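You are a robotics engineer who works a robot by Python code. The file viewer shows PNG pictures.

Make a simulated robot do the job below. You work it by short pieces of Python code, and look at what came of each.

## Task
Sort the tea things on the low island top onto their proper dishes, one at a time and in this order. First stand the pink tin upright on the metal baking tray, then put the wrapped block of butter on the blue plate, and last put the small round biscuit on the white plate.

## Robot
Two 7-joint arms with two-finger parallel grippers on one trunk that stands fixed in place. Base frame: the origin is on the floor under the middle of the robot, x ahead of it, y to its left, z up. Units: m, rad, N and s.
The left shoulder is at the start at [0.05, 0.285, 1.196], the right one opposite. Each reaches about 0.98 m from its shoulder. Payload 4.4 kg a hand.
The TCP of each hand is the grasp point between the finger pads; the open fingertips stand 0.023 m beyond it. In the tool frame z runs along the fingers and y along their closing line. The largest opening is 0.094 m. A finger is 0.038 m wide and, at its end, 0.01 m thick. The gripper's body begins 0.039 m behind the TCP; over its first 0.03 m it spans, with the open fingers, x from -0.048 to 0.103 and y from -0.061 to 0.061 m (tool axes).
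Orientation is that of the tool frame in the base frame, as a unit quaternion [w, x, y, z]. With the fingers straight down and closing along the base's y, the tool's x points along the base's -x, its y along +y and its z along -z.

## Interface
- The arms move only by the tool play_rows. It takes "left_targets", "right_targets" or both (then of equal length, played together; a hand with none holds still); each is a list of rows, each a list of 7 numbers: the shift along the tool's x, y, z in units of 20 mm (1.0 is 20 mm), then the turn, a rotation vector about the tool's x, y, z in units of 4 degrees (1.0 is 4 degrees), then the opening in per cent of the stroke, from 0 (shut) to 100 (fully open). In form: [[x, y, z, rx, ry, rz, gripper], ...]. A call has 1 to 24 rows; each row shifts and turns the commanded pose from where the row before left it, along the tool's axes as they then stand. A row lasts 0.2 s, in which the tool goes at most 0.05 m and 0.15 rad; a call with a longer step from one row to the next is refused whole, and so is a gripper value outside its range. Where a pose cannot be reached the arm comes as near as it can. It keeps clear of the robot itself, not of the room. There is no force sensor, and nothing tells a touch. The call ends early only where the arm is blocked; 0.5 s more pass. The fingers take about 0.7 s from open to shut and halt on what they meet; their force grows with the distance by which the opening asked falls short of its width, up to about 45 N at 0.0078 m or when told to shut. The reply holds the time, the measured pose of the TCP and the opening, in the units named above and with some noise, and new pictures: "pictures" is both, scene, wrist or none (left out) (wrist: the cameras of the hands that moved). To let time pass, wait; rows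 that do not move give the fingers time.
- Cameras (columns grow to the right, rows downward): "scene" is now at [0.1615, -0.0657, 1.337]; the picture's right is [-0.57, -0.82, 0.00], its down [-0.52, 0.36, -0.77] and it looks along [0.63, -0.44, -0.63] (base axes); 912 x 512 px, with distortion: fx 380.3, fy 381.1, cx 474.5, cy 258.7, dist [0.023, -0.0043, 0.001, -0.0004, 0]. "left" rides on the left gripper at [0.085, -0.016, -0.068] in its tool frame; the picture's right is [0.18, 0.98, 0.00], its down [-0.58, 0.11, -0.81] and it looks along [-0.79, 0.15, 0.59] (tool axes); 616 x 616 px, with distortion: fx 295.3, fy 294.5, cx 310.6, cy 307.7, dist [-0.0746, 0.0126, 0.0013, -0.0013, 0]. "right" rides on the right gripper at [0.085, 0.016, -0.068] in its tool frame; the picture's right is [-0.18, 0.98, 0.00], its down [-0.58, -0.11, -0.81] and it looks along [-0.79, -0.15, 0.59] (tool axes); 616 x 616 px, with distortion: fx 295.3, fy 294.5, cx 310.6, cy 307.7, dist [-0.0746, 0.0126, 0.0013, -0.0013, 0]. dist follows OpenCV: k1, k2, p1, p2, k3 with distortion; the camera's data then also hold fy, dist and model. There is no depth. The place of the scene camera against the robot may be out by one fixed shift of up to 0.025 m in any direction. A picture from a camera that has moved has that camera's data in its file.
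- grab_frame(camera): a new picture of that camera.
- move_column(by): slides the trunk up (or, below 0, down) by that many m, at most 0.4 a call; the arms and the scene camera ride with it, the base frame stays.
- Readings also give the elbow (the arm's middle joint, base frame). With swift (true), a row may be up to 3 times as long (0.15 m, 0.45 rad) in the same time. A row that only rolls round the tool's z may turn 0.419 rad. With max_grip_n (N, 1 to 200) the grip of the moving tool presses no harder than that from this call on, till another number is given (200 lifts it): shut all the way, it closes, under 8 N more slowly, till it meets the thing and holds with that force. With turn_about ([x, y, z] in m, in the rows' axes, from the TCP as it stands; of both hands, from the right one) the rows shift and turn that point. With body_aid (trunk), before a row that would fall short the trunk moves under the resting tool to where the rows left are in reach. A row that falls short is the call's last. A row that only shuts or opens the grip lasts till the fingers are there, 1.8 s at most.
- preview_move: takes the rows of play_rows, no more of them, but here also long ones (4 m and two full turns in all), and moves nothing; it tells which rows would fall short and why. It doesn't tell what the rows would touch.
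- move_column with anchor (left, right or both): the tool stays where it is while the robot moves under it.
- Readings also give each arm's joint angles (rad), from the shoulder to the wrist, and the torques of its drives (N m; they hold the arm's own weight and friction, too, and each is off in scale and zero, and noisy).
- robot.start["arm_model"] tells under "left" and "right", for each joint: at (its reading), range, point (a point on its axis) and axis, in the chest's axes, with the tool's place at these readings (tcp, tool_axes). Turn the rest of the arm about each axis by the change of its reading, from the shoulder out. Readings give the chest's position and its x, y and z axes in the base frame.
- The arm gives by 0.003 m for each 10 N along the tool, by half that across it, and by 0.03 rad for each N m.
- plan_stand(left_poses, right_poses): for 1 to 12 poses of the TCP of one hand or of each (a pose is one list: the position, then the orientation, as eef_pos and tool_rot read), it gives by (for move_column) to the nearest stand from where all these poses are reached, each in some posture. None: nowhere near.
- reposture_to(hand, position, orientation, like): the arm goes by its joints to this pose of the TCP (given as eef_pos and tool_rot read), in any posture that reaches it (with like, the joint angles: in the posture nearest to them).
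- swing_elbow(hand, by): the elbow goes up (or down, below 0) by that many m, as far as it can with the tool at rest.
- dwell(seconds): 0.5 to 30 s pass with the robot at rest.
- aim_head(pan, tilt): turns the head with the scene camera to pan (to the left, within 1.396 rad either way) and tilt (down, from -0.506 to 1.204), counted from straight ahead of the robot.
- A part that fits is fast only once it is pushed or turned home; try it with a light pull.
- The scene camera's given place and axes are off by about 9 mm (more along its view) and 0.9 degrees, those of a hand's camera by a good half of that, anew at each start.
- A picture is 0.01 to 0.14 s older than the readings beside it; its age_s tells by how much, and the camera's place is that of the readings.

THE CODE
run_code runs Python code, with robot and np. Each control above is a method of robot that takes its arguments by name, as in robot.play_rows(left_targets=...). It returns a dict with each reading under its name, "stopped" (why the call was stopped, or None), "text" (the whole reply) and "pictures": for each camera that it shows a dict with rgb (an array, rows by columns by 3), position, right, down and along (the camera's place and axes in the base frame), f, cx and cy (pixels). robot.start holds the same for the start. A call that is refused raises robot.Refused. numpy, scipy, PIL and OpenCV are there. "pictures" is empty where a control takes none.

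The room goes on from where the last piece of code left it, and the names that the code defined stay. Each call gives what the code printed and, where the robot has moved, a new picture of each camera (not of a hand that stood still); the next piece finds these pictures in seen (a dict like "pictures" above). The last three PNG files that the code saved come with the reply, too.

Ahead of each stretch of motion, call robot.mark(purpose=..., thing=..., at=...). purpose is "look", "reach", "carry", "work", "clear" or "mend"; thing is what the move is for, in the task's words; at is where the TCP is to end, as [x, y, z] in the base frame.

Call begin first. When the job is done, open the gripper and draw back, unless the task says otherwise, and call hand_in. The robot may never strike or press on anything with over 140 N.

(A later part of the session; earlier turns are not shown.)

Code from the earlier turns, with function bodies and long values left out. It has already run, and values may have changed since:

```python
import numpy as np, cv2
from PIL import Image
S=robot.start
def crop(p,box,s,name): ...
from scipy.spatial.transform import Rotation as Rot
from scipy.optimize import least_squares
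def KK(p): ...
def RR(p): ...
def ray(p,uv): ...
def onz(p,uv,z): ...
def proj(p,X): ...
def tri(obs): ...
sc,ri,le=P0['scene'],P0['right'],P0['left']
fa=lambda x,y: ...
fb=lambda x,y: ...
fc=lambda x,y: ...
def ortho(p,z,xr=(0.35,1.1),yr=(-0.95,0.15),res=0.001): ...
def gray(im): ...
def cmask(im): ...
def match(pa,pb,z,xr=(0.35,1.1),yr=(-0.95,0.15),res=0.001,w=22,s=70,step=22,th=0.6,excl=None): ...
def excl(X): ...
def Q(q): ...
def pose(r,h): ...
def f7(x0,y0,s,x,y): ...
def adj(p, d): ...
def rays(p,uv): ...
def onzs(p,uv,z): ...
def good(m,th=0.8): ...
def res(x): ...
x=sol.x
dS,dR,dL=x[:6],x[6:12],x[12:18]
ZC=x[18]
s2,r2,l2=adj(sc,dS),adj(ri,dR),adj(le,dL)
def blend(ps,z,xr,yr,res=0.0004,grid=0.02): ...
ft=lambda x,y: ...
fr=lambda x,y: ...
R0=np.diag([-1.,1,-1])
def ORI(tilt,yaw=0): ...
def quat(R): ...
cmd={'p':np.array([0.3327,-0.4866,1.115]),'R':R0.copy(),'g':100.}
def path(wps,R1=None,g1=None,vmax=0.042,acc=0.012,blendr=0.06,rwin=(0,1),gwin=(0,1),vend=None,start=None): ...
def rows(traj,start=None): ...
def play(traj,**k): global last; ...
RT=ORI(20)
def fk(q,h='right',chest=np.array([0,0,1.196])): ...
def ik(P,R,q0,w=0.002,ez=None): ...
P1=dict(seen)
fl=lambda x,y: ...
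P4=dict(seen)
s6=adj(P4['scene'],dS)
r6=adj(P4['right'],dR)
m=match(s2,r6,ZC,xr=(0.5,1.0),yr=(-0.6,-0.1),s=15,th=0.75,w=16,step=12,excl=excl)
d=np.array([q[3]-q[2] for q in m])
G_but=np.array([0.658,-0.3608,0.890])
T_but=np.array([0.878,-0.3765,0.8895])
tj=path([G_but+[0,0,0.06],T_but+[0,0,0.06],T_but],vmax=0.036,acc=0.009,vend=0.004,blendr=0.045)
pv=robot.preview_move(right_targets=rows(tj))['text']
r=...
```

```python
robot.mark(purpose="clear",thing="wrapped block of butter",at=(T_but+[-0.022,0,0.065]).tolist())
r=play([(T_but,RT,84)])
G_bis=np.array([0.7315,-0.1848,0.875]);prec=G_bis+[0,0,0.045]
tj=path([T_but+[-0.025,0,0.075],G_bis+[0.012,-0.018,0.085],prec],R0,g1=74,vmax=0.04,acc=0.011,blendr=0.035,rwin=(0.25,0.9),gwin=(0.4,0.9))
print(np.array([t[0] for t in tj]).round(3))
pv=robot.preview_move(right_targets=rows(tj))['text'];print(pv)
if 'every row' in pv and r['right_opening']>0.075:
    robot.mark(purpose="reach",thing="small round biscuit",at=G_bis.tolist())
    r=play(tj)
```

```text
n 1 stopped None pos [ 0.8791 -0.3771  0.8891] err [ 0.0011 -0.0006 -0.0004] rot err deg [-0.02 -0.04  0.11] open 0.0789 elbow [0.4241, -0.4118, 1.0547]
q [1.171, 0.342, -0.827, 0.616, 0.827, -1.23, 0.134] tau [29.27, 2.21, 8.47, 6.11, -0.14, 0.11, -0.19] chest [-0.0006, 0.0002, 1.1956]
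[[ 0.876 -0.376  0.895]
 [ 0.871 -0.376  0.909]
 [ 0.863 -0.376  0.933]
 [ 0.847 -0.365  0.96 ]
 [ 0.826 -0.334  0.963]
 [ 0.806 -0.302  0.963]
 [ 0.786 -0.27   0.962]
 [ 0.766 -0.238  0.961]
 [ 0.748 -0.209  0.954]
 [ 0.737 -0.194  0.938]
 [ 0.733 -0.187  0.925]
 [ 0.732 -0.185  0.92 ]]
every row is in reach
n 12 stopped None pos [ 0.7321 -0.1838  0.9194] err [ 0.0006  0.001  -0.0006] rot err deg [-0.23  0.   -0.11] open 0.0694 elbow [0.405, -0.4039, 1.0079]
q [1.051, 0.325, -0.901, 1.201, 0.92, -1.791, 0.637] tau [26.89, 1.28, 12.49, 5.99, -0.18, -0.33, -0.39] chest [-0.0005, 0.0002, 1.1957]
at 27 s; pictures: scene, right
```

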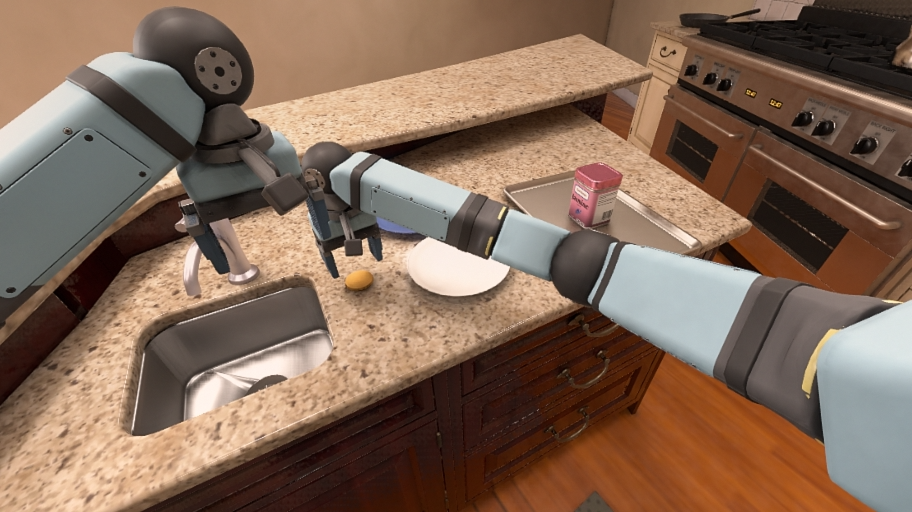

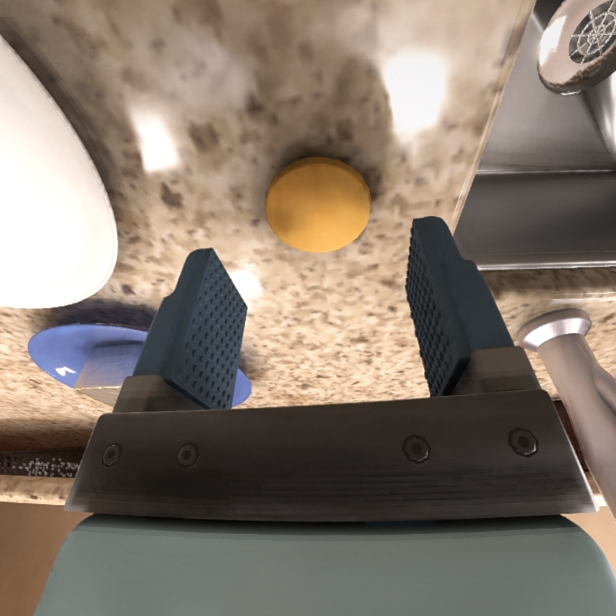

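```python
P6=dict(seen);R6=r
r7=adj(P6['right'],dR)
views={'r1':P1['right'],'r4':P4['right'],'r6':P6['right']}
MM={}
for k,v in views.items():
    va=adj(v,dR)
    for nm,ref in (('s',s2),('l',l2)):
        m=match(ref,va,ZC,xr=(0.5,1.1),yr=(-0.65,0.0),s=12,th=0.8,w=16,step=14,excl=excl)
        if len(m)>5:
            d=np.array([q[3]-q[2] for q in m]);print(k,nm,len(m),np.median(d,0).round(4),d.std(0).round(4))
            MM[k,nm]=good(m)
keys=list(views)
def res2(x):
    o=[res(x[:22])];z=x[18]
    refs={'s':adj(sc,x[:6]),'l':adj(le,x[12:18])}
    for i,k in enumerate(keys):
        e=x[22+6*i:28+6*i];va=adj(adj(views[k],x[6:12]),e)
        o.append(e/np.array([0.0006]*3+[0.002]*3))
        for nm in 'sl':
            if (k,nm) in MM:
                A,B=MM[k,nm];o.append(((onzs(refs[nm],A,z)-onzs(va,B,z))[:,:2]/0.0007).ravel())
    return np.concatenate(o)
sol2=least_squares(res2,np.r_[x,np.zeros(18)],loss='soft_l1',x_scale=0.01);x2=sol2.x
print(x2[:18].reshape(3,6).round(4),x2[18:22].round(4),x2[22:].reshape(3,6).round(4))
J=sol2.jac;print('sd z',np.sqrt(np.diag(np.linalg.inv(J.T@J)))[18])
r7=adj(adj(P6['right'],x2[6:12]),x2[34:40]);r6b=adj(adj(P4['right'],x2[6:12]),x2[28:34]);l2b=adj(le,x2[12:18])
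print('counter rel. to measured TCP',R6['right_eef_pos'][2]-x2[18], 'cam z shift',r7['position']-adj(P6['right'],x2[6:12])['position'])
Image.fromarray(blend([r7,r6b],x2[18]+0.007,(0.68,0.78),(-0.24,-0.13),0.0002,0.01)).save('a.png')
```

```text
r1 s 188 [ 0.0026 -0.0032  0.    ] [0.0006 0.0011 0.    ]
r1 l 78 [ 0.0028 -0.0012  0.    ] [0.0003 0.0002 0.    ]
r4 s 144 [ 0.0023 -0.0007  0.    ] [0.0011 0.0012 0.    ]
r4 l 69 [ 0.0024 -0.0001  0.    ] [0.0002 0.0001 0.    ]
r6 s 152 [ 0.0041 -0.0017  0.    ] [0.0018 0.0032 0.    ]
r6 l 71 [ 0.004 -0.001  0.   ] [0.0009 0.0004 0.    ]
[[-0.0136 -0.0044  0.0074  0.002   0.0012  0.0023]
 [-0.0029 -0.0061  0.0054  0.0043 -0.0026 -0.0074]
 [ 0.0002  0.0001  0.0005 -0.0038 -0.0042 -0.0101]] [0.8511 0.0185 0.0485 0.0225] [[ 0.0008 -0.0006 -0.0003  0.0017  0.0008  0.0011]
 [ 0.     -0.0003 -0.      0.0007  0.0009  0.0011]
 [ 0.0003 -0.0014 -0.0003  0.0003  0.0009  0.0023]]
sd z 0.0010404389107989676
counter rel. to measured TCP 0.0682844062418636 cam z shift [-0.0009882   0.0004925  -0.00100327]
at 27 s; pictures: a.png
```

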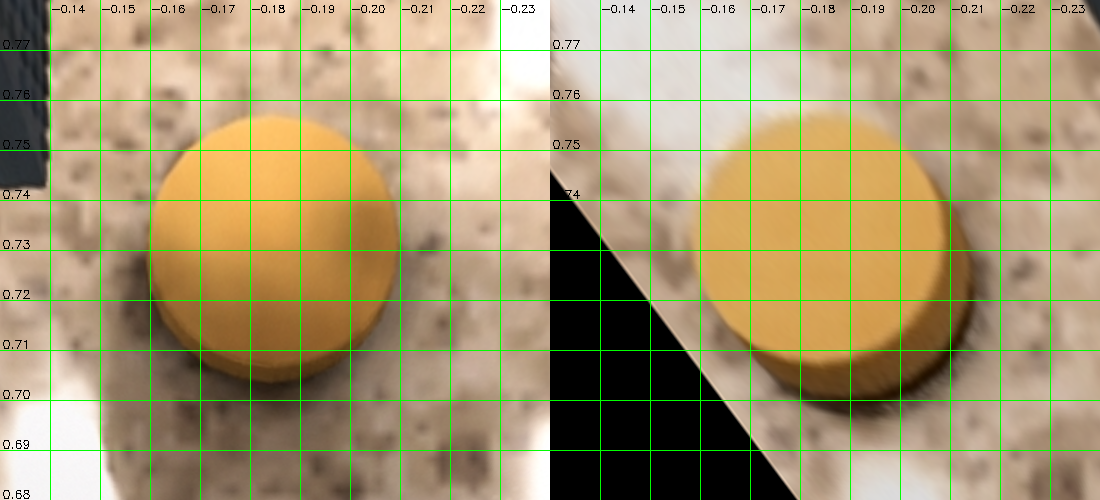

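```python
G_bis=np.array([0.7318,-0.1852,0.8755])
robot.mark(purpose="reach",thing="small round biscuit",at=G_bis.tolist())
tj=path([G_bis],vmax=0.02,acc=0.008,vend=0.003)
tj=tj+[(G_bis,R0,74),(G_bis,R0,0)]
r=play(tj,max_grip_n=8)
```

```text
n 9 stopped None pos [ 0.7331 -0.1851  0.8761] err [0.0013 0.0001 0.0006] rot err deg [-0.23  0.   -0.11] open 0.0 elbow [0.4019, -0.4007, 0.9916]
q [1.018, 0.321, -0.934, 1.161, 0.909, -1.716, 0.621] tau [26.61, 0.65, 11.93, 6.26, -0.16, -0.31, -0.25] chest [-0.0004, 0.0007, 1.1949]
at 33 s; pictures: scene, right
```

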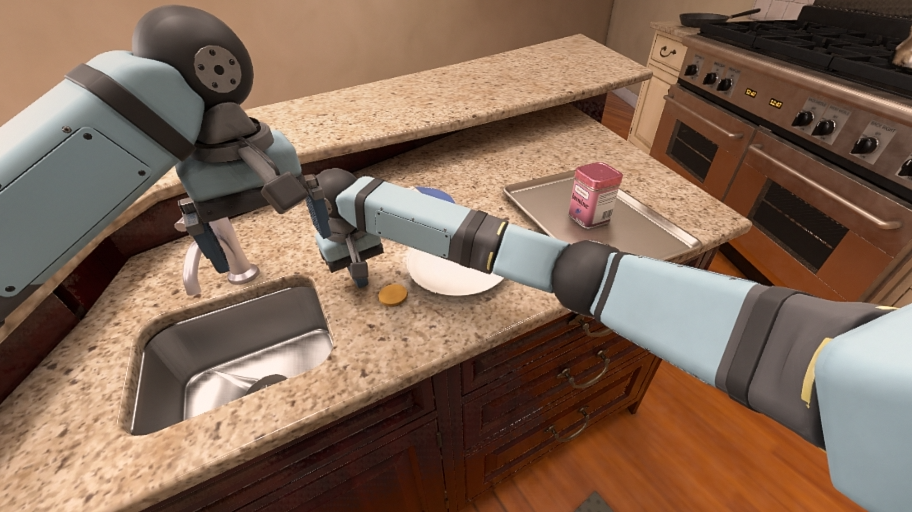

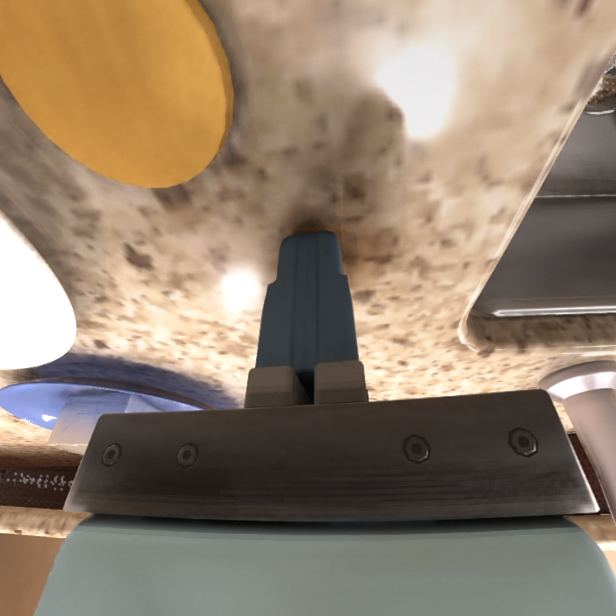

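```python
P7=dict(seen);R7=r
dR2=x2[6:12];dS2=x2[:6];ZC=x2[18]
r8=adj(P7['right'],dR2);s8=adj(P7['scene'],dS2);l2=adj(le,x2[12:18]);s2=adj(sc,dS2)
Image.fromarray(blend([s8,r8],0.858,(0.60,0.78),(-0.30,-0.13),0.0003,0.01)).save('a.png')
crop(P7['right'],(240,190,380,330),7,'b.png')
# counter height from this low view against the view from 4.4 cm higher and the others
for nm,ref in (('r7',r7),('l',l2),('r6b',r6b)):
    m=match(ref,r8,ZC,xr=(0.66,0.95),yr=(-0.33,-0.08),res=0.0005,s=20,th=0.8,w=24,step=16,excl=excl)
    A,B=good(m);print(nm,len(A))
    if len(A)>3:
        X=np.array([tri([(ref,a),(r8,b)])[0] for a,b in zip(A,B)]);print(np.median(X[:,2]),X[:,2].std())
        dd=np.array([q[3]-q[2] for q in m]);print(np.median(dd,0),dd.std(0))
crop(P7['scene'],(310,220,450,330),8,'c.png')
```

```text
r7 54
0.8573 0.0006609217489983512
[ 0.00203358 -0.00151557  0.        ] [0.00130177 0.00129789 0.        ]
l 144
0.8536 0.002630344995532844
[0.00303064 0.00016313 0.        ] [0.00134355 0.00136167 0.        ]
r6b 46
0.8523 0.0002034787253803926
[ 0.00372406 -0.00155692  0.        ] [0.00146537 0.00148607 0.        ]
at 33 s; pictures: a.png, b.png, c.png
```

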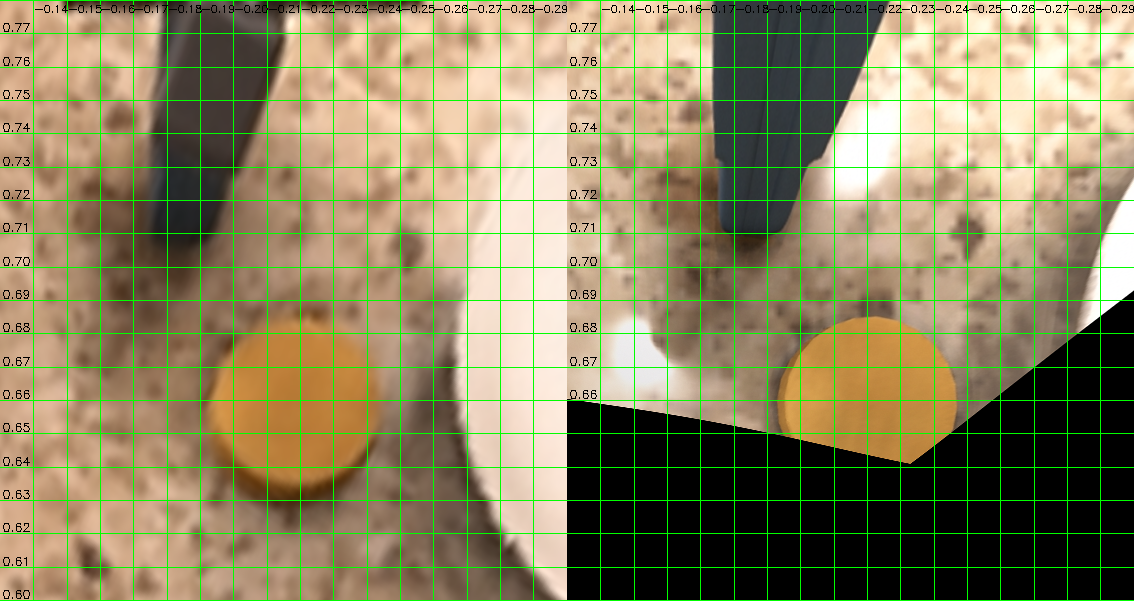

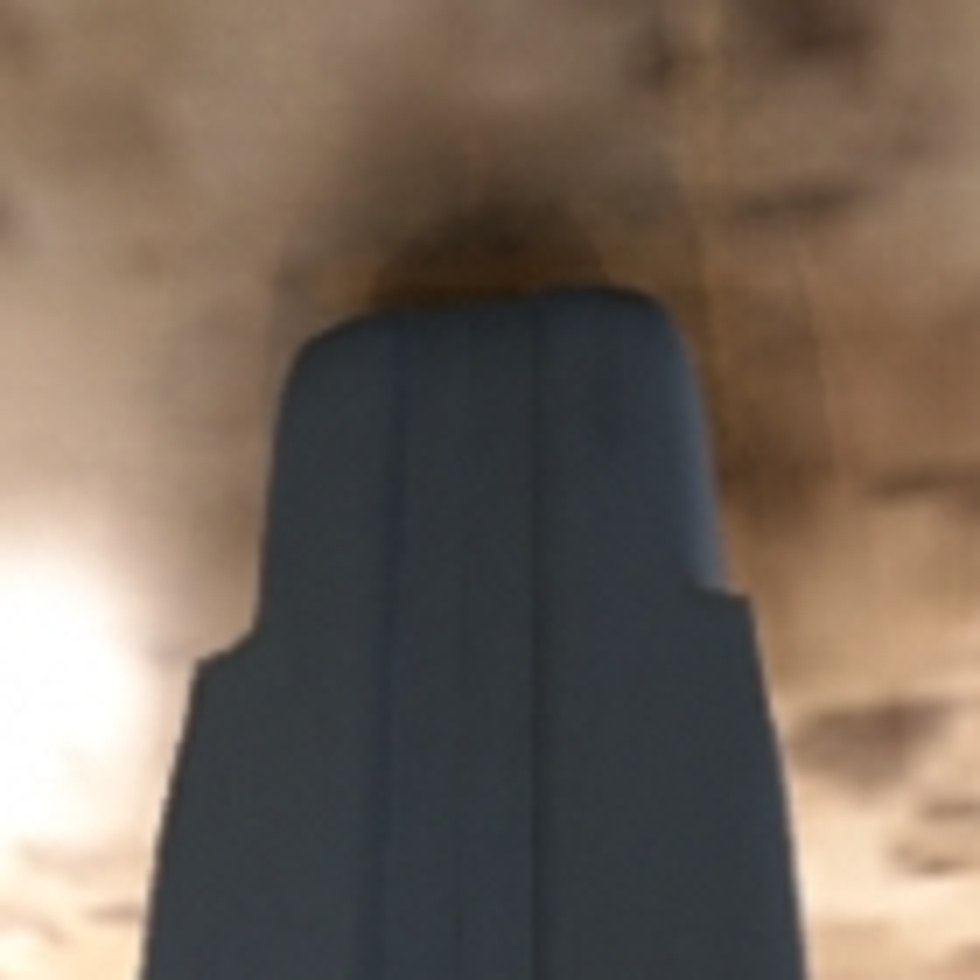

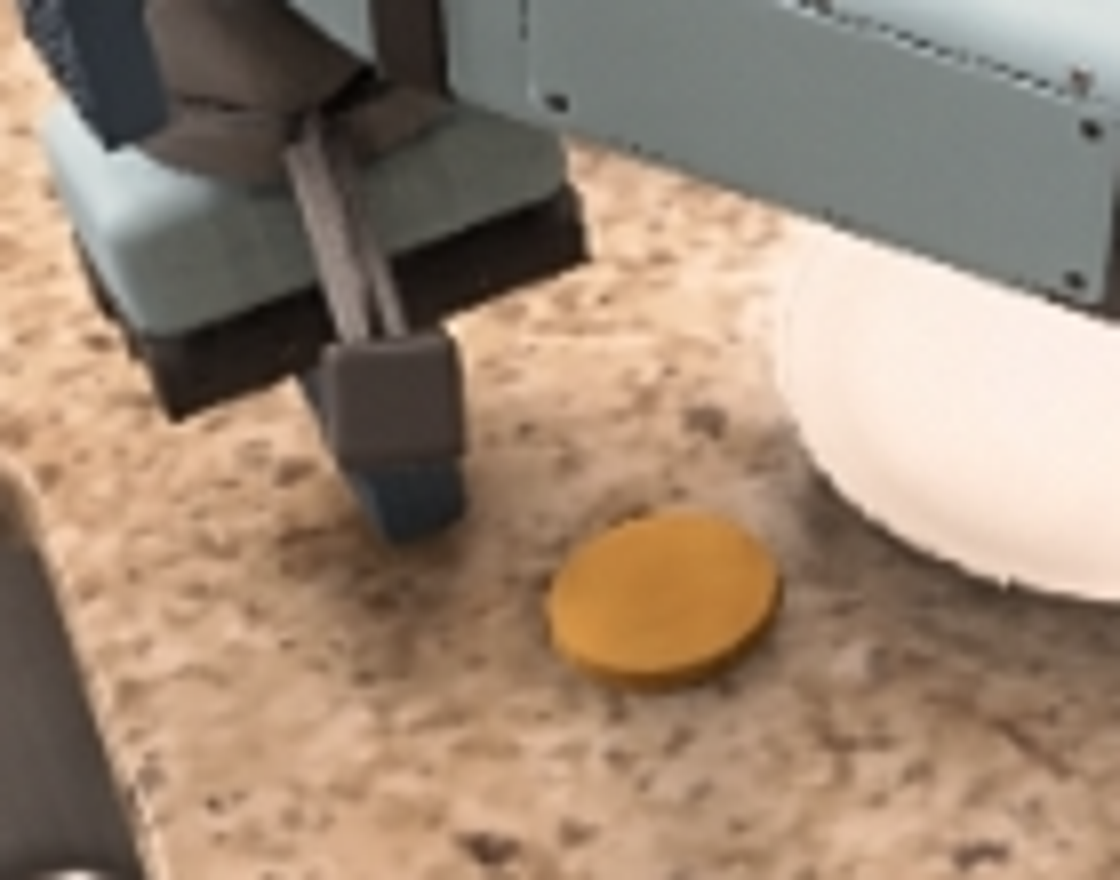

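```python
print('clock',R6['clock'],R7['clock'])
def tile(p,cs,half=20,s=10):
    out=[]
    for (u,v) in cs:
        im=np.array(Image.fromarray(p['rgb']).crop((u-half,v-half,u+half,v+half)).resize((2*half*s,2*half*s),Image.BICUBIC))
        im=(255*(im/255.)**0.6).astype('u1')
        out.append(im)
    return np.hstack(out)
C={'94':(P1['right'],[(182,252),(222,309),(450,214),(435,285)]),'81':(P4['right'],[(198,250),(235,308),(431,216),(420,286)]),'69':(P6['right'],[(212,248),(247,306),(414,219),(406,288)])}
for n,(k,(p,cs)) in zip('abc',C.items()): Image.fromarray(tile(p,cs,15,10)).save(n+'.png')
```

```text
clock 27.1 33.4
at 33 s; pictures: a.png, b.png, c.png
```

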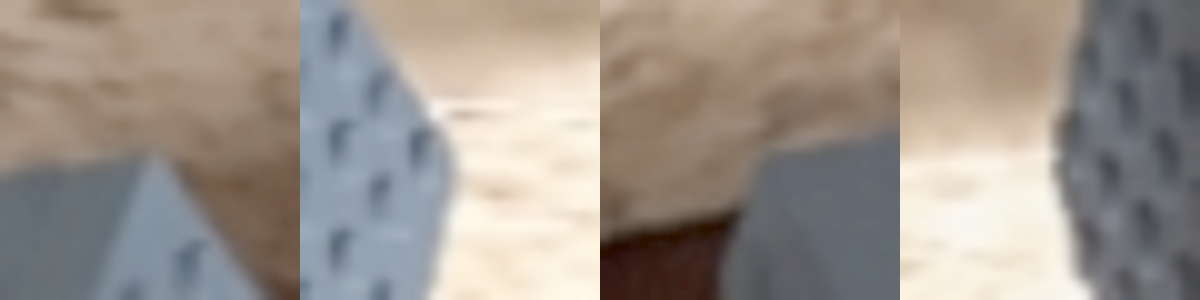

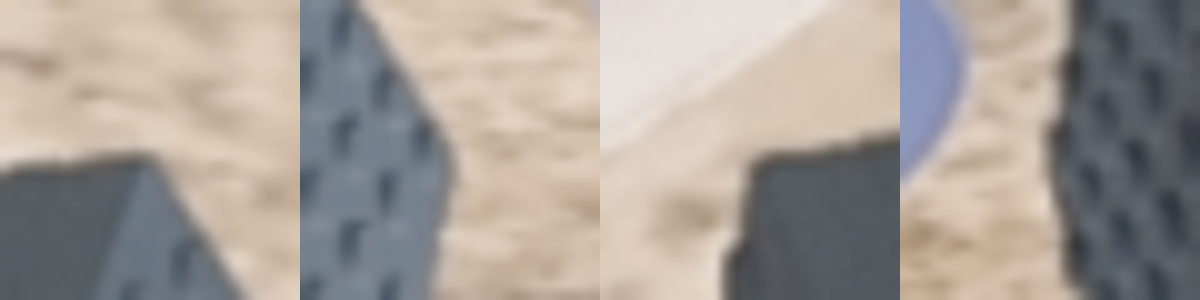

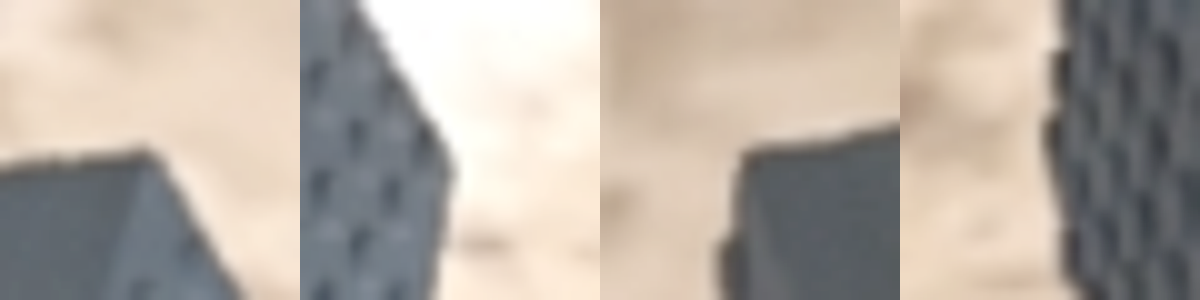

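```python
def tp_(c,k,x,y): return (c[0]-15+(x-300*k+.5)/10-.5,c[1]-15+(y+.5)/10-.5)
obs={0.0939:[tp_(c,k,*xy) for k,(c,xy) in enumerate(zip(C['94'][1],[(154,151),(459,152),(761,152),(1053,152)]))],
     0.0812:[tp_(c,k,*xy) for k,(c,xy) in enumerate(zip(C['81'][1],[(151,151),(459,155),(753,157),(1050,160)]))],
     0.0694:[tp_(c,k,*xy) for k,(c,xy) in enumerate(zip(C['69'][1],[(151,148),(458,163),(743,153),(1048,160)]))]}
closed=f7(240,190,7,468,303)
t0,R0_=pose(S,'right')
camT=dict(ri);camT['position']=np.array([0.085,0.016,-0.068]);Rc=R0_.T@RR(ri);camT['right'],camT['down'],camT['along']=Rc.T
def rf(y):
    c=adj(camT,y[:6]);o=[]
    for w,uv in obs.items():
        h=w/2+y[6]
        o.append((proj(c,[[y[7],-h,0.023],[-y[7],-h,0.023],[y[7],h,0.023],[-y[7],h,0.023]])-np.array(uv)).ravel()/0.4)
    o.append((proj(c,[[y[7],0,0.023]])[0]-closed)/0.6)
    o+= [y[:3]/0.005,y[3:6]/0.008,[y[6]/0.002,(y[7]-0.019)/0.002]]
    return np.concatenate(o)
s_=least_squares(rf,np.r_[np.zeros(7),0.019],x_scale=0.01);y=s_.x
print(y.round(4),np.sqrt(np.diag(np.linalg.inv(s_.jac.T@s_.jac))).round(4));print(rf(y).round(1))
cT=adj(camT,y[:6]);print('cam in tool',cT['position'],' BA:',adj(camT,dR2)['position'])
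# PnP of the hand views against the counter
for nm,pic,rd in (('low',P7['right'],R7),('high',P6['right'],R6)):
  va=adj(pic,dR2)
  for rn,ref in (('l',l2),('s',s2),('r6b',r6b)):
    m=match(ref,va,ZC,xr=(0.62,0.95),yr=(-0.33,-0.08),res=0.0005,s=20,th=0.8,w=24,step=14,excl=excl);A,B=good(m)
    X=onzs(ref,A,ZC)
    e=least_squares(lambda d:(onzs(adj(va,d),B,ZC)-X)[:,:2].ravel()/0.0004,np.zeros(6),loss='soft_l1',x_scale=0.01)
    c=adj(va,e.x);Rt=RR(c)@RR(cT).T;tt=c['position']-Rt@cT['position']
    print(nm,rn,len(A),'cam h',round(c['position'][2]-ZC,4),'TCP',tt.round(4),'read',rd['right_eef_pos'],'tip over counter',round(tt[2]-0.023-ZC,4),'rot',np.degrees(Rot.from_matrix(Rt@R0.T).as_rotvec()).round(2))
```

```text
[-0.0021 -0.0069  0.0074 -0.0006 -0.0015 -0.0041  0.0009  0.0184] [0.0004 0.0005 0.001  0.0043 0.0032 0.0014 0.0004 0.0002]
[-0.   1.5  0.3  0.6 -0.5 -0.4 -0.4  1.4 -0.8  0.3 -0.6 -1.2  0.1 -0.4 -0.   1.   0.8  0.2 -0.4 -1.6 -0.2 -1.1  0.4 -0.2  1.7  0.1 -0.4 -1.4  1.5
 -0.1 -0.2 -0.5  0.5 -0.3]
cam in tool [ 0.08356834  0.01358393 -0.05802703]  BA: [ 0.08481543  0.01306855 -0.05989763]
low l 185 cam h 0.0838 TCP [ 0.7302 -0.185   0.8765] read [0.7331, -0.1851, 0.8761] tip over counter 0.0024 rot [-0.36  0.29 -0.12]
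low s 240 cam h 0.0838 TCP [ 0.7302 -0.1851  0.8765] read [0.7331, -0.1851, 0.8761] tip over counter 0.0024 rot [-0.37  0.29 -0.12]
low r6b 60 cam h 0.0839 TCP [ 0.7302 -0.185   0.8766] read [0.7331, -0.1851, 0.8761] tip over counter 0.0025 rot [-0.35  0.33 -0.15]
high l 240 cam h 0.1277 TCP [ 0.7297 -0.1847  0.9204] read [0.7321, -0.1838, 0.9194] tip over counter 0.0462 rot [-0.35  0.33 -0.14]
high s 418 cam h 0.1278 TCP [ 0.7298 -0.1847  0.9204] read [0.7321, -0.1838, 0.9194] tip over counter 0.0463 rot [-0.39  0.35 -0.15]
high r6b 114 cam h 0.1273 TCP [ 0.7298 -0.1847  0.9201] read [0.7321, -0.1838, 0.9194] tip over counter 0.046 rot [-0.41  0.25 -0.1 ]
at 33 s; pictures: none, as the robot has not moved
```

```python
RB=ORI(0,70)
G2=np.array([0.660,-0.219,0.8725]);pre2=np.array([0.660,-0.219,0.912])
base=path([cmd['p']+[-0.004,-0.002,0.045],pre2+[0,0,0.008],pre2],vmax=0.0125,acc=0.008,blendr=0.025)
n=len(base);w=np.minimum(1,np.minimum(np.arange(1,n+1)/2.5,np.arange(n,0,-1)/2.5));u=np.cumsum(w)/w.sum()
print(n,70*w.max()/w.sum())
tj=[(P,ORI(0,70*uu),72*min(1,max(0,(i-0.5)/6))) for i,((P,_,_),uu) in enumerate(zip(base,u))]
print(np.array([t[0] for t in tj]).round(3))
pv=robot.preview_move(right_targets=rows(tj))['text'];print(pv)
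print(robot.preview_move(right_targets=rows(tj+[(G2,RB,72),(G2+[0,0,0.04],RB,50),(np.array([0.662,-0.361,0.92]),RB,50),(np.array([0.662,-0.361,0.88]),RB,50)]))['text'])
if 'every row' in pv and 70*w.max()/w.sum()<8.4:
    robot.mark(purpose="mend",thing="small round biscuit",at=G2.tolist())
    r=play(tj)
```

```text
11 7.446808510638298
[[ 0.731 -0.185  0.88 ]
 [ 0.73  -0.186  0.891]
 [ 0.729 -0.187  0.903]
 [ 0.724 -0.189  0.913]
 [ 0.714 -0.194  0.919]
 [ 0.703 -0.199  0.92 ]
 [ 0.692 -0.204  0.92 ]
 [ 0.681 -0.209  0.92 ]
 [ 0.67  -0.214  0.919]
 [ 0.661 -0.219  0.916]
 [ 0.66  -0.219  0.912]]
every row is in reach
every row is in reach
n 11 stopped None pos [ 0.661  -0.2179  0.9113] err [ 0.001   0.0011 -0.0007] rot err deg [0.03 0.16 0.05] open 0.0681 elbow [0.3722, -0.4882, 1.0173]
q [1.033, 0.545, -1.049, 1.501, 1.096, -1.74, -0.428] tau [24.14, 1.66, 14.17, 4.05, -0.05, -0.27, -0.13] chest [0.0005, 0.001, 1.195]
at 36 s; pictures: scene, right
```

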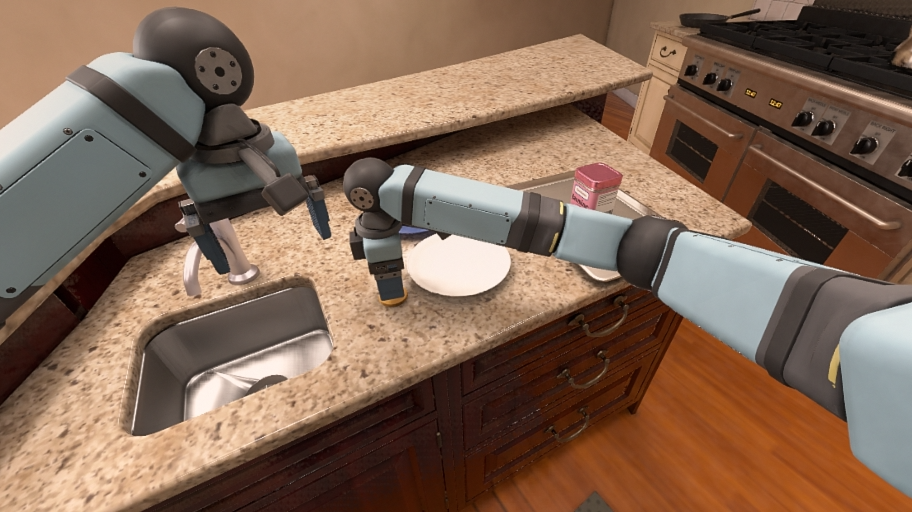

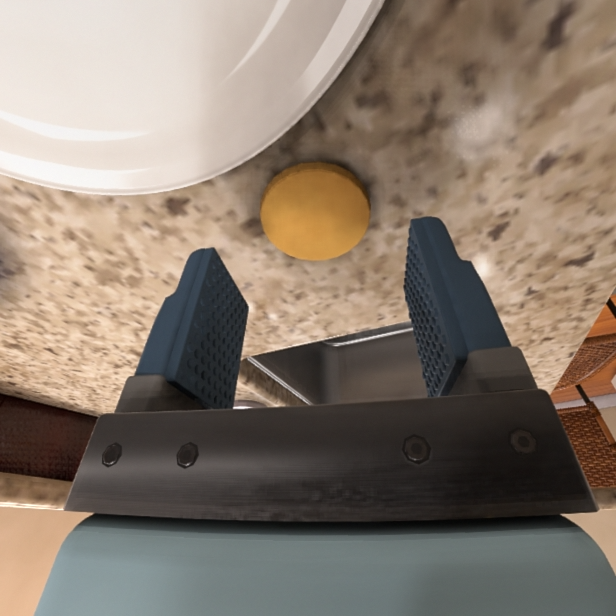

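```python
P8=dict(seen);R8=r
def handcam(pic,rd):
    t,R=pose(rd,'right');c=dict(pic);c['position']=t+R@cT['position'];c['right'],c['down'],c['along']=(R@RR(cT)).T;return c
def pnp(pic,rd,ref,xr,yr):
    va=handcam(pic,rd)
    m=match(ref,va,ZC,xr=xr,yr=yr,res=0.0005,s=20,th=0.8,w=24,step=14,excl=excl);A,B=good(m)
    X=onzs(ref,A,ZC)
    e=least_squares(lambda d:(onzs(adj(va,d),B,ZC)-X)[:,:2].ravel()/0.0004,np.zeros(6),loss='soft_l1',x_scale=0.01)
    c=adj(va,e.x);Rt=RR(c)@RR(cT).T;tt=c['position']-Rt@cT['position']
    print(len(A),'TCP',tt.round(4),'read',rd['right_eef_pos'],'tip over counter',round(tt[2]-0.023-ZC,4),'rot',np.degrees(Rot.from_matrix(Rt@cmd['R'].T).as_rotvec()).round(2))
    return c,tt,Rt
c9,tt9,Rt9=pnp(P8['right'],R8,l2,(0.52,0.85),(-0.30,-0.05))
Image.fromarray(blend([c9,handcam(P8['right'],R8)],ZC+0.0062,(0.61,0.71),(-0.28,-0.17),0.0002,0.01)).save('a.png')
```

```text
189 TCP [ 0.6582 -0.2181  0.9126] read [0.661, -0.2179, 0.9113] tip over counter 0.0385 rot [-0.42  0.12  0.13]
at 36 s; pictures: a.png
```

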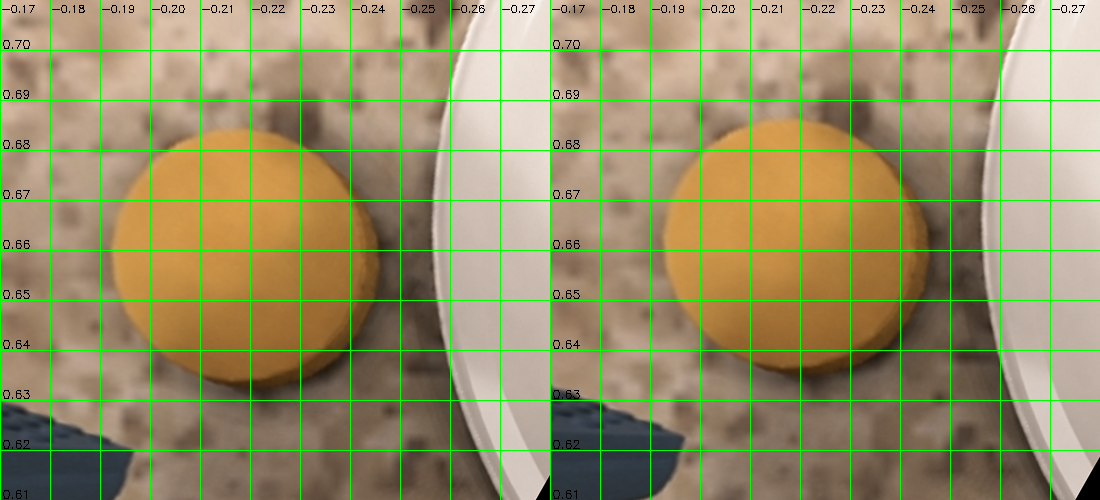

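```python
G2=np.array([0.6606,-0.2185,0.8724])
robot.mark(purpose="mend",thing="small round biscuit",at=G2.tolist())
tj=path([G2],vmax=0.018,acc=0.008,vend=0.0025,g1=66)
r=play(tj,pictures='wrist')
c10,tt10,Rt10=pnp(r['pictures']['right'],r,l2,(0.55,0.80),(-0.30,-0.10))
```

```text
n 7 stopped None pos [ 0.6606 -0.2185  0.873 ] err [0.     0.     0.0006] rot err deg [0.   0.   0.05] open 0.0636 elbow [0.3641, -0.4842, 0.9979]
q [0.99, 0.538, -1.066, 1.47, 1.061, -1.679, -0.445] tau [22.09, 2.47, 13.84, 3.98, -0.07, -0.37, -0.29] chest [0.0003, 0.001, 1.195]
78 TCP [ 0.6583 -0.2181  0.8741] read [0.6606, -0.2185, 0.873] tip over counter 0.0 rot [-0.33  0.    0.08]
at 38 s; pictures: scene, right
```

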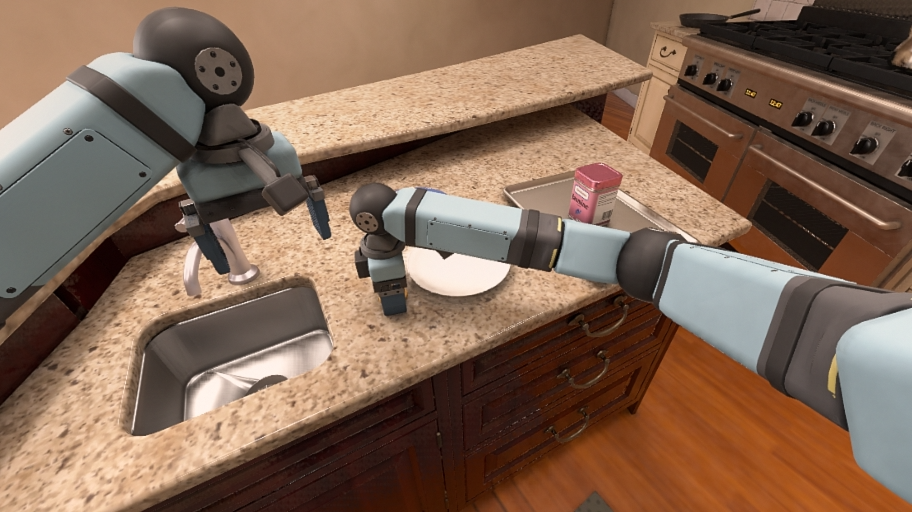

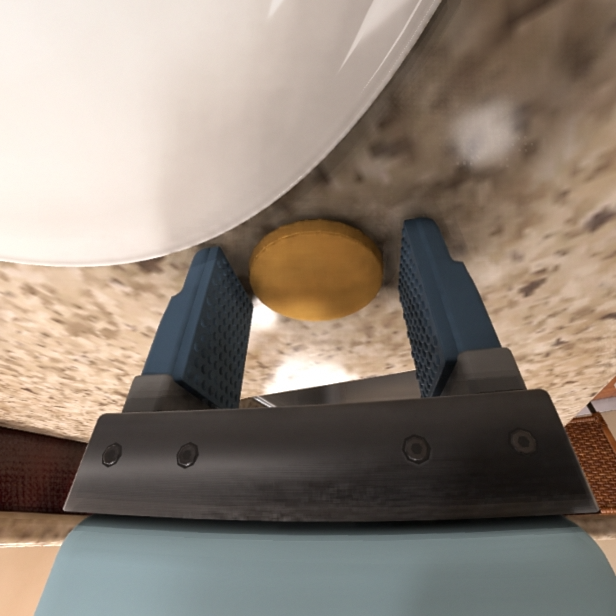

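```python
r=play([(G2,RB,49),(G2,RB,49),(G2,RB,49)],max_grip_n=5,pictures='wrist');print(r['clock'])
crop(r['pictures']['right'],(180,180,460,380),4,'a.png')
```

```text
n 3 stopped None pos [ 0.6602 -0.2184  0.873 ] err [-0.0004  0.0001  0.0006] rot err deg [0.   0.   0.05] open 0.0511 elbow [0.3641, -0.4842, 0.9979]
q [0.99, 0.538, -1.066, 1.471, 1.061, -1.679, -0.445] tau [22.48, 2.15, 12.27, 3.94, 0.09, -0.48, -0.3] chest [0.0003, 0.0011, 1.195]
39.8
at 40 s; pictures: scene, right, a.png
```

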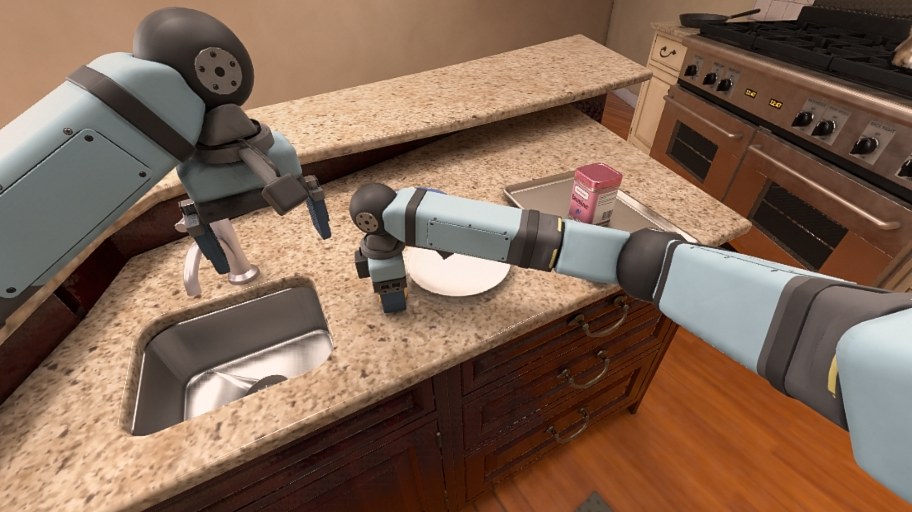

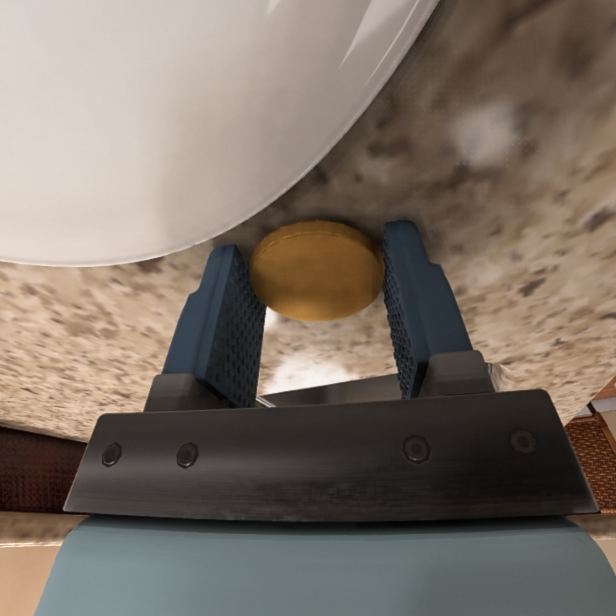

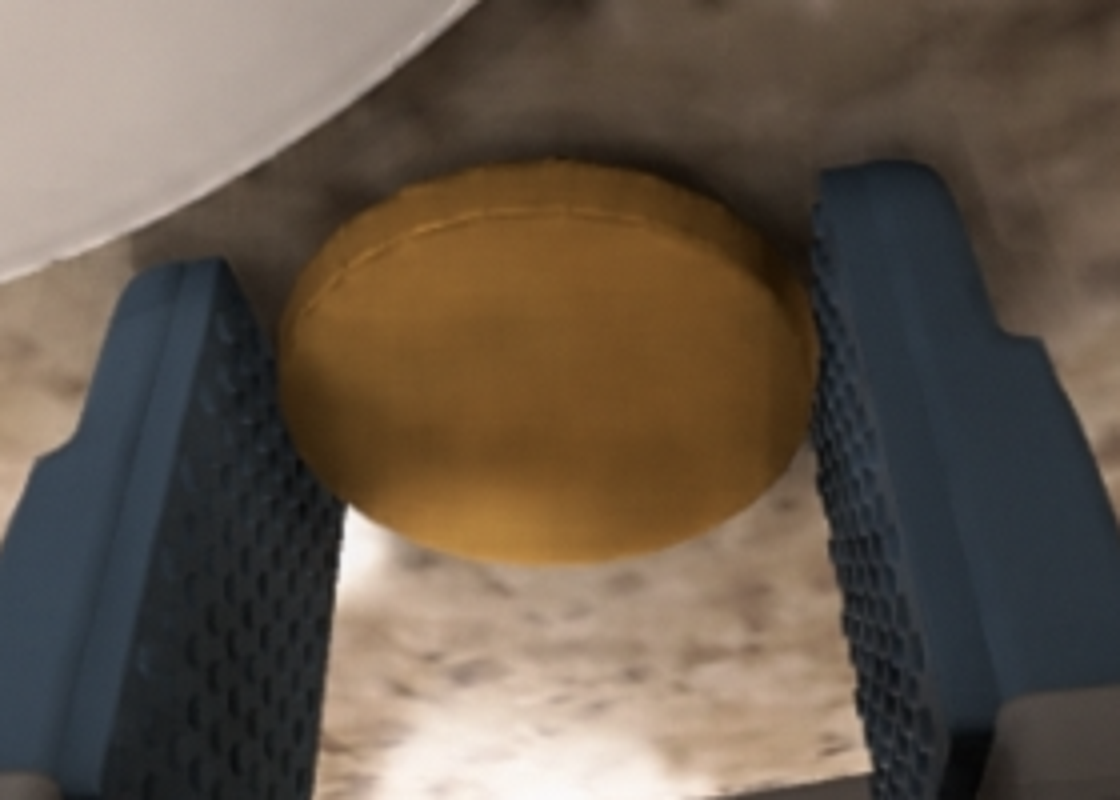

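```python
T_bis=np.array([0.663,-0.361,0.8788])
robot.mark(purpose="carry",thing="small round biscuit",at=T_bis.tolist())
tj=path([G2+[0,0,0.024],G2+[0,-0.012,0.038]],vmax=0.015,acc=0.005,blendr=0.012)
r=play(tj,pictures='wrist')
```

```text
n 6 stopped None pos [ 0.6611 -0.2304  0.9101] err [ 0.0005  0.0001 -0.0003] rot err deg [0.   0.   0.05] open 0.0511 elbow [0.3651, -0.4984, 1.0119]
q [1.023, 0.564, -1.038, 1.506, 1.094, -1.737, -0.443] tau [24.05, 2.82, 14.16, 4.75, -0.14, -0.19, -0.25] chest [0.0005, 0.001, 1.195]
at 41 s; pictures: scene, right
```

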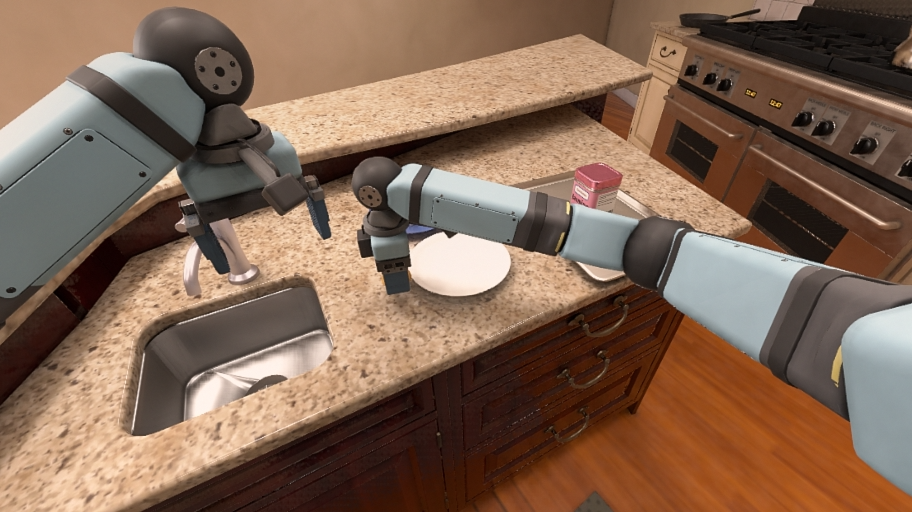

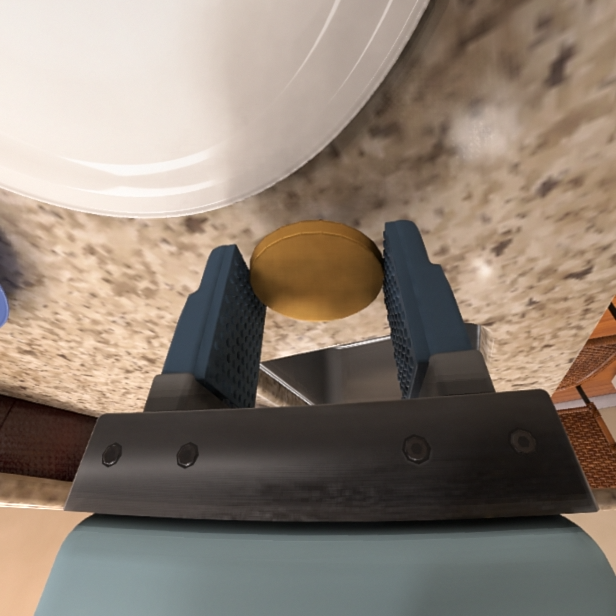

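```python
tj=path([[T_bis[0],T_bis[1],0.914],T_bis],vmax=0.028,acc=0.008,vend=0.0025,blendr=0.03)
print(np.array([t[0] for t in tj]).round(3))
pv=robot.preview_move(right_targets=rows(tj))['text'];print(pv)
if 'every row' in pv:
    r=play(tj,pictures='wrist');crop(r['pictures']['right'],(180,180,460,380),4,'a.png')
```

```text
[[ 0.661 -0.235  0.911]
 [ 0.661 -0.246  0.911]
 [ 0.661 -0.265  0.911]
 [ 0.662 -0.288  0.912]
 [ 0.662 -0.308  0.913]
 [ 0.662 -0.326  0.913]
 [ 0.663 -0.341  0.912]
 [ 0.663 -0.353  0.907]
 [ 0.663 -0.359  0.898]
 [ 0.663 -0.361  0.89 ]
 [ 0.663 -0.361  0.884]
 [ 0.663 -0.361  0.88 ]
 [ 0.663 -0.361  0.879]]
every row is in reach
n 13 stopped None pos [ 0.6635 -0.3604  0.8798] err [0.0005 0.0006 0.001 ] rot err deg [0.   0.   0.05] open 0.0511 elbow [0.3165, -0.5594, 1.0245]
q [0.963, 0.754, -1.004, 1.461, 1.129, -1.635, -0.656] tau [21.96, 5.97, 13.97, 4.01, -0.09, -0.22, -0.38] chest [0.0005, 0.001, 1.1949]
at 44 s; pictures: scene, right, a.png
```

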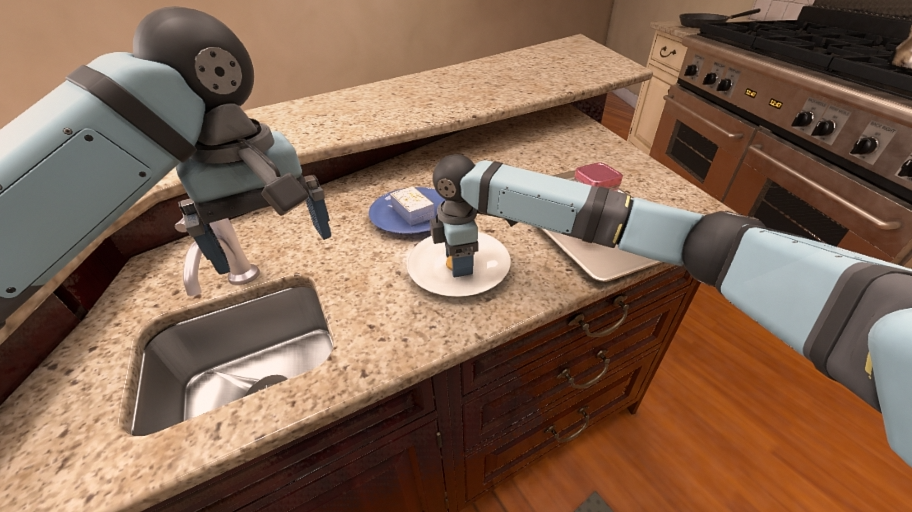

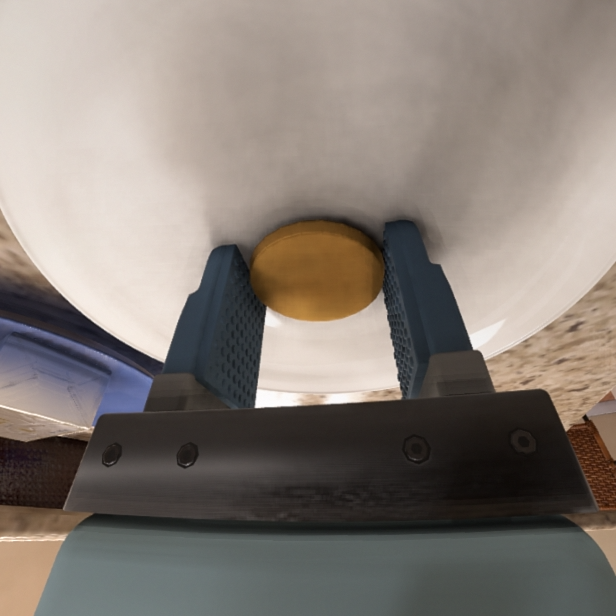

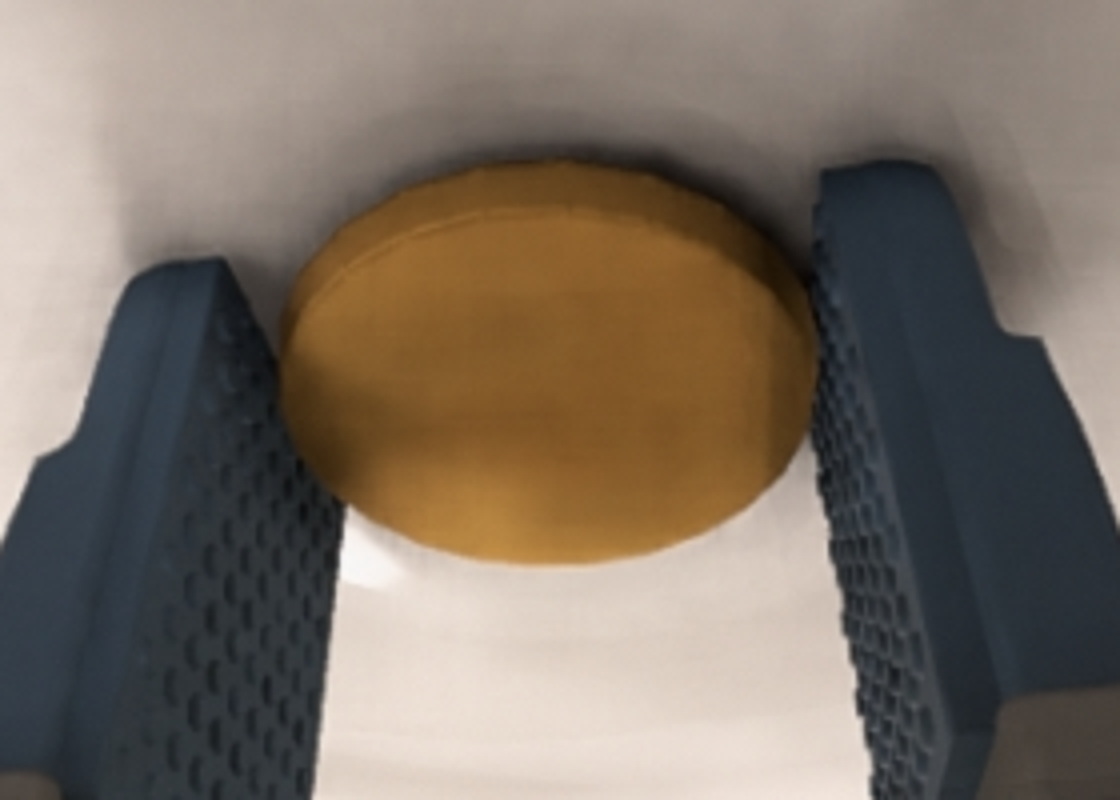

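```python
END=np.array([0.62,-0.37,1.05])
robot.mark(purpose="clear",thing="small round biscuit",at=END.tolist())
r=play([(T_bis,RB,64)])
tj=path([T_bis+[0,0,0.08],END],g1=100,vmax=0.036,acc=0.008,blendr=0.05,gwin=(0.15,0.7))
pv=robot.preview_move(right_targets=rows(tj))['text'];print(pv)
if 'every row' in pv and r['right_opening']>0.056:
    r=play(tj,pictures='both')
    sE=adj(r['pictures']['scene'],dS2)
    crop(r['pictures']['scene'],(330,130,720,320),3,'a.png')
    Image.fromarray(np.vstack([ortho(s2,0.865,(0.40,1.02),(-0.92,-0.15)),ortho(sE,0.865,(0.40,1.02),(-0.92,-0.15))])).save('b.png')
```

```text
n 1 stopped None pos [ 0.6634 -0.3604  0.8798] err [0.0004 0.0006 0.001 ] rot err deg [0.   0.   0.05] open 0.0629 elbow [0.3165, -0.5594, 1.0245]
q [0.963, 0.754, -1.004, 1.461, 1.129, -1.637, -0.656] tau [22.86, 5.84, 13.72, 4.11, -0.03, -0.4, -0.28] chest [0.0004, 0.001, 1.1949]
every row is in reach
n 10 stopped None pos [ 0.6207 -0.3691  1.0516] err [0.0007 0.0009 0.0016] rot err deg [ 0.04 -0.25 -0.11] open 0.093 elbow [0.3094, -0.604, 1.108]
q [1.201, 0.897, -1.019, 1.686, 1.363, -1.841, -0.525] tau [21.54, 4.05, 14.95, 2.01, -0.14, -0.32, -0.27] chest [0.0002, -0.0007, 1.1971]
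at 48 s; pictures: scene, right, a.png, b.png
```

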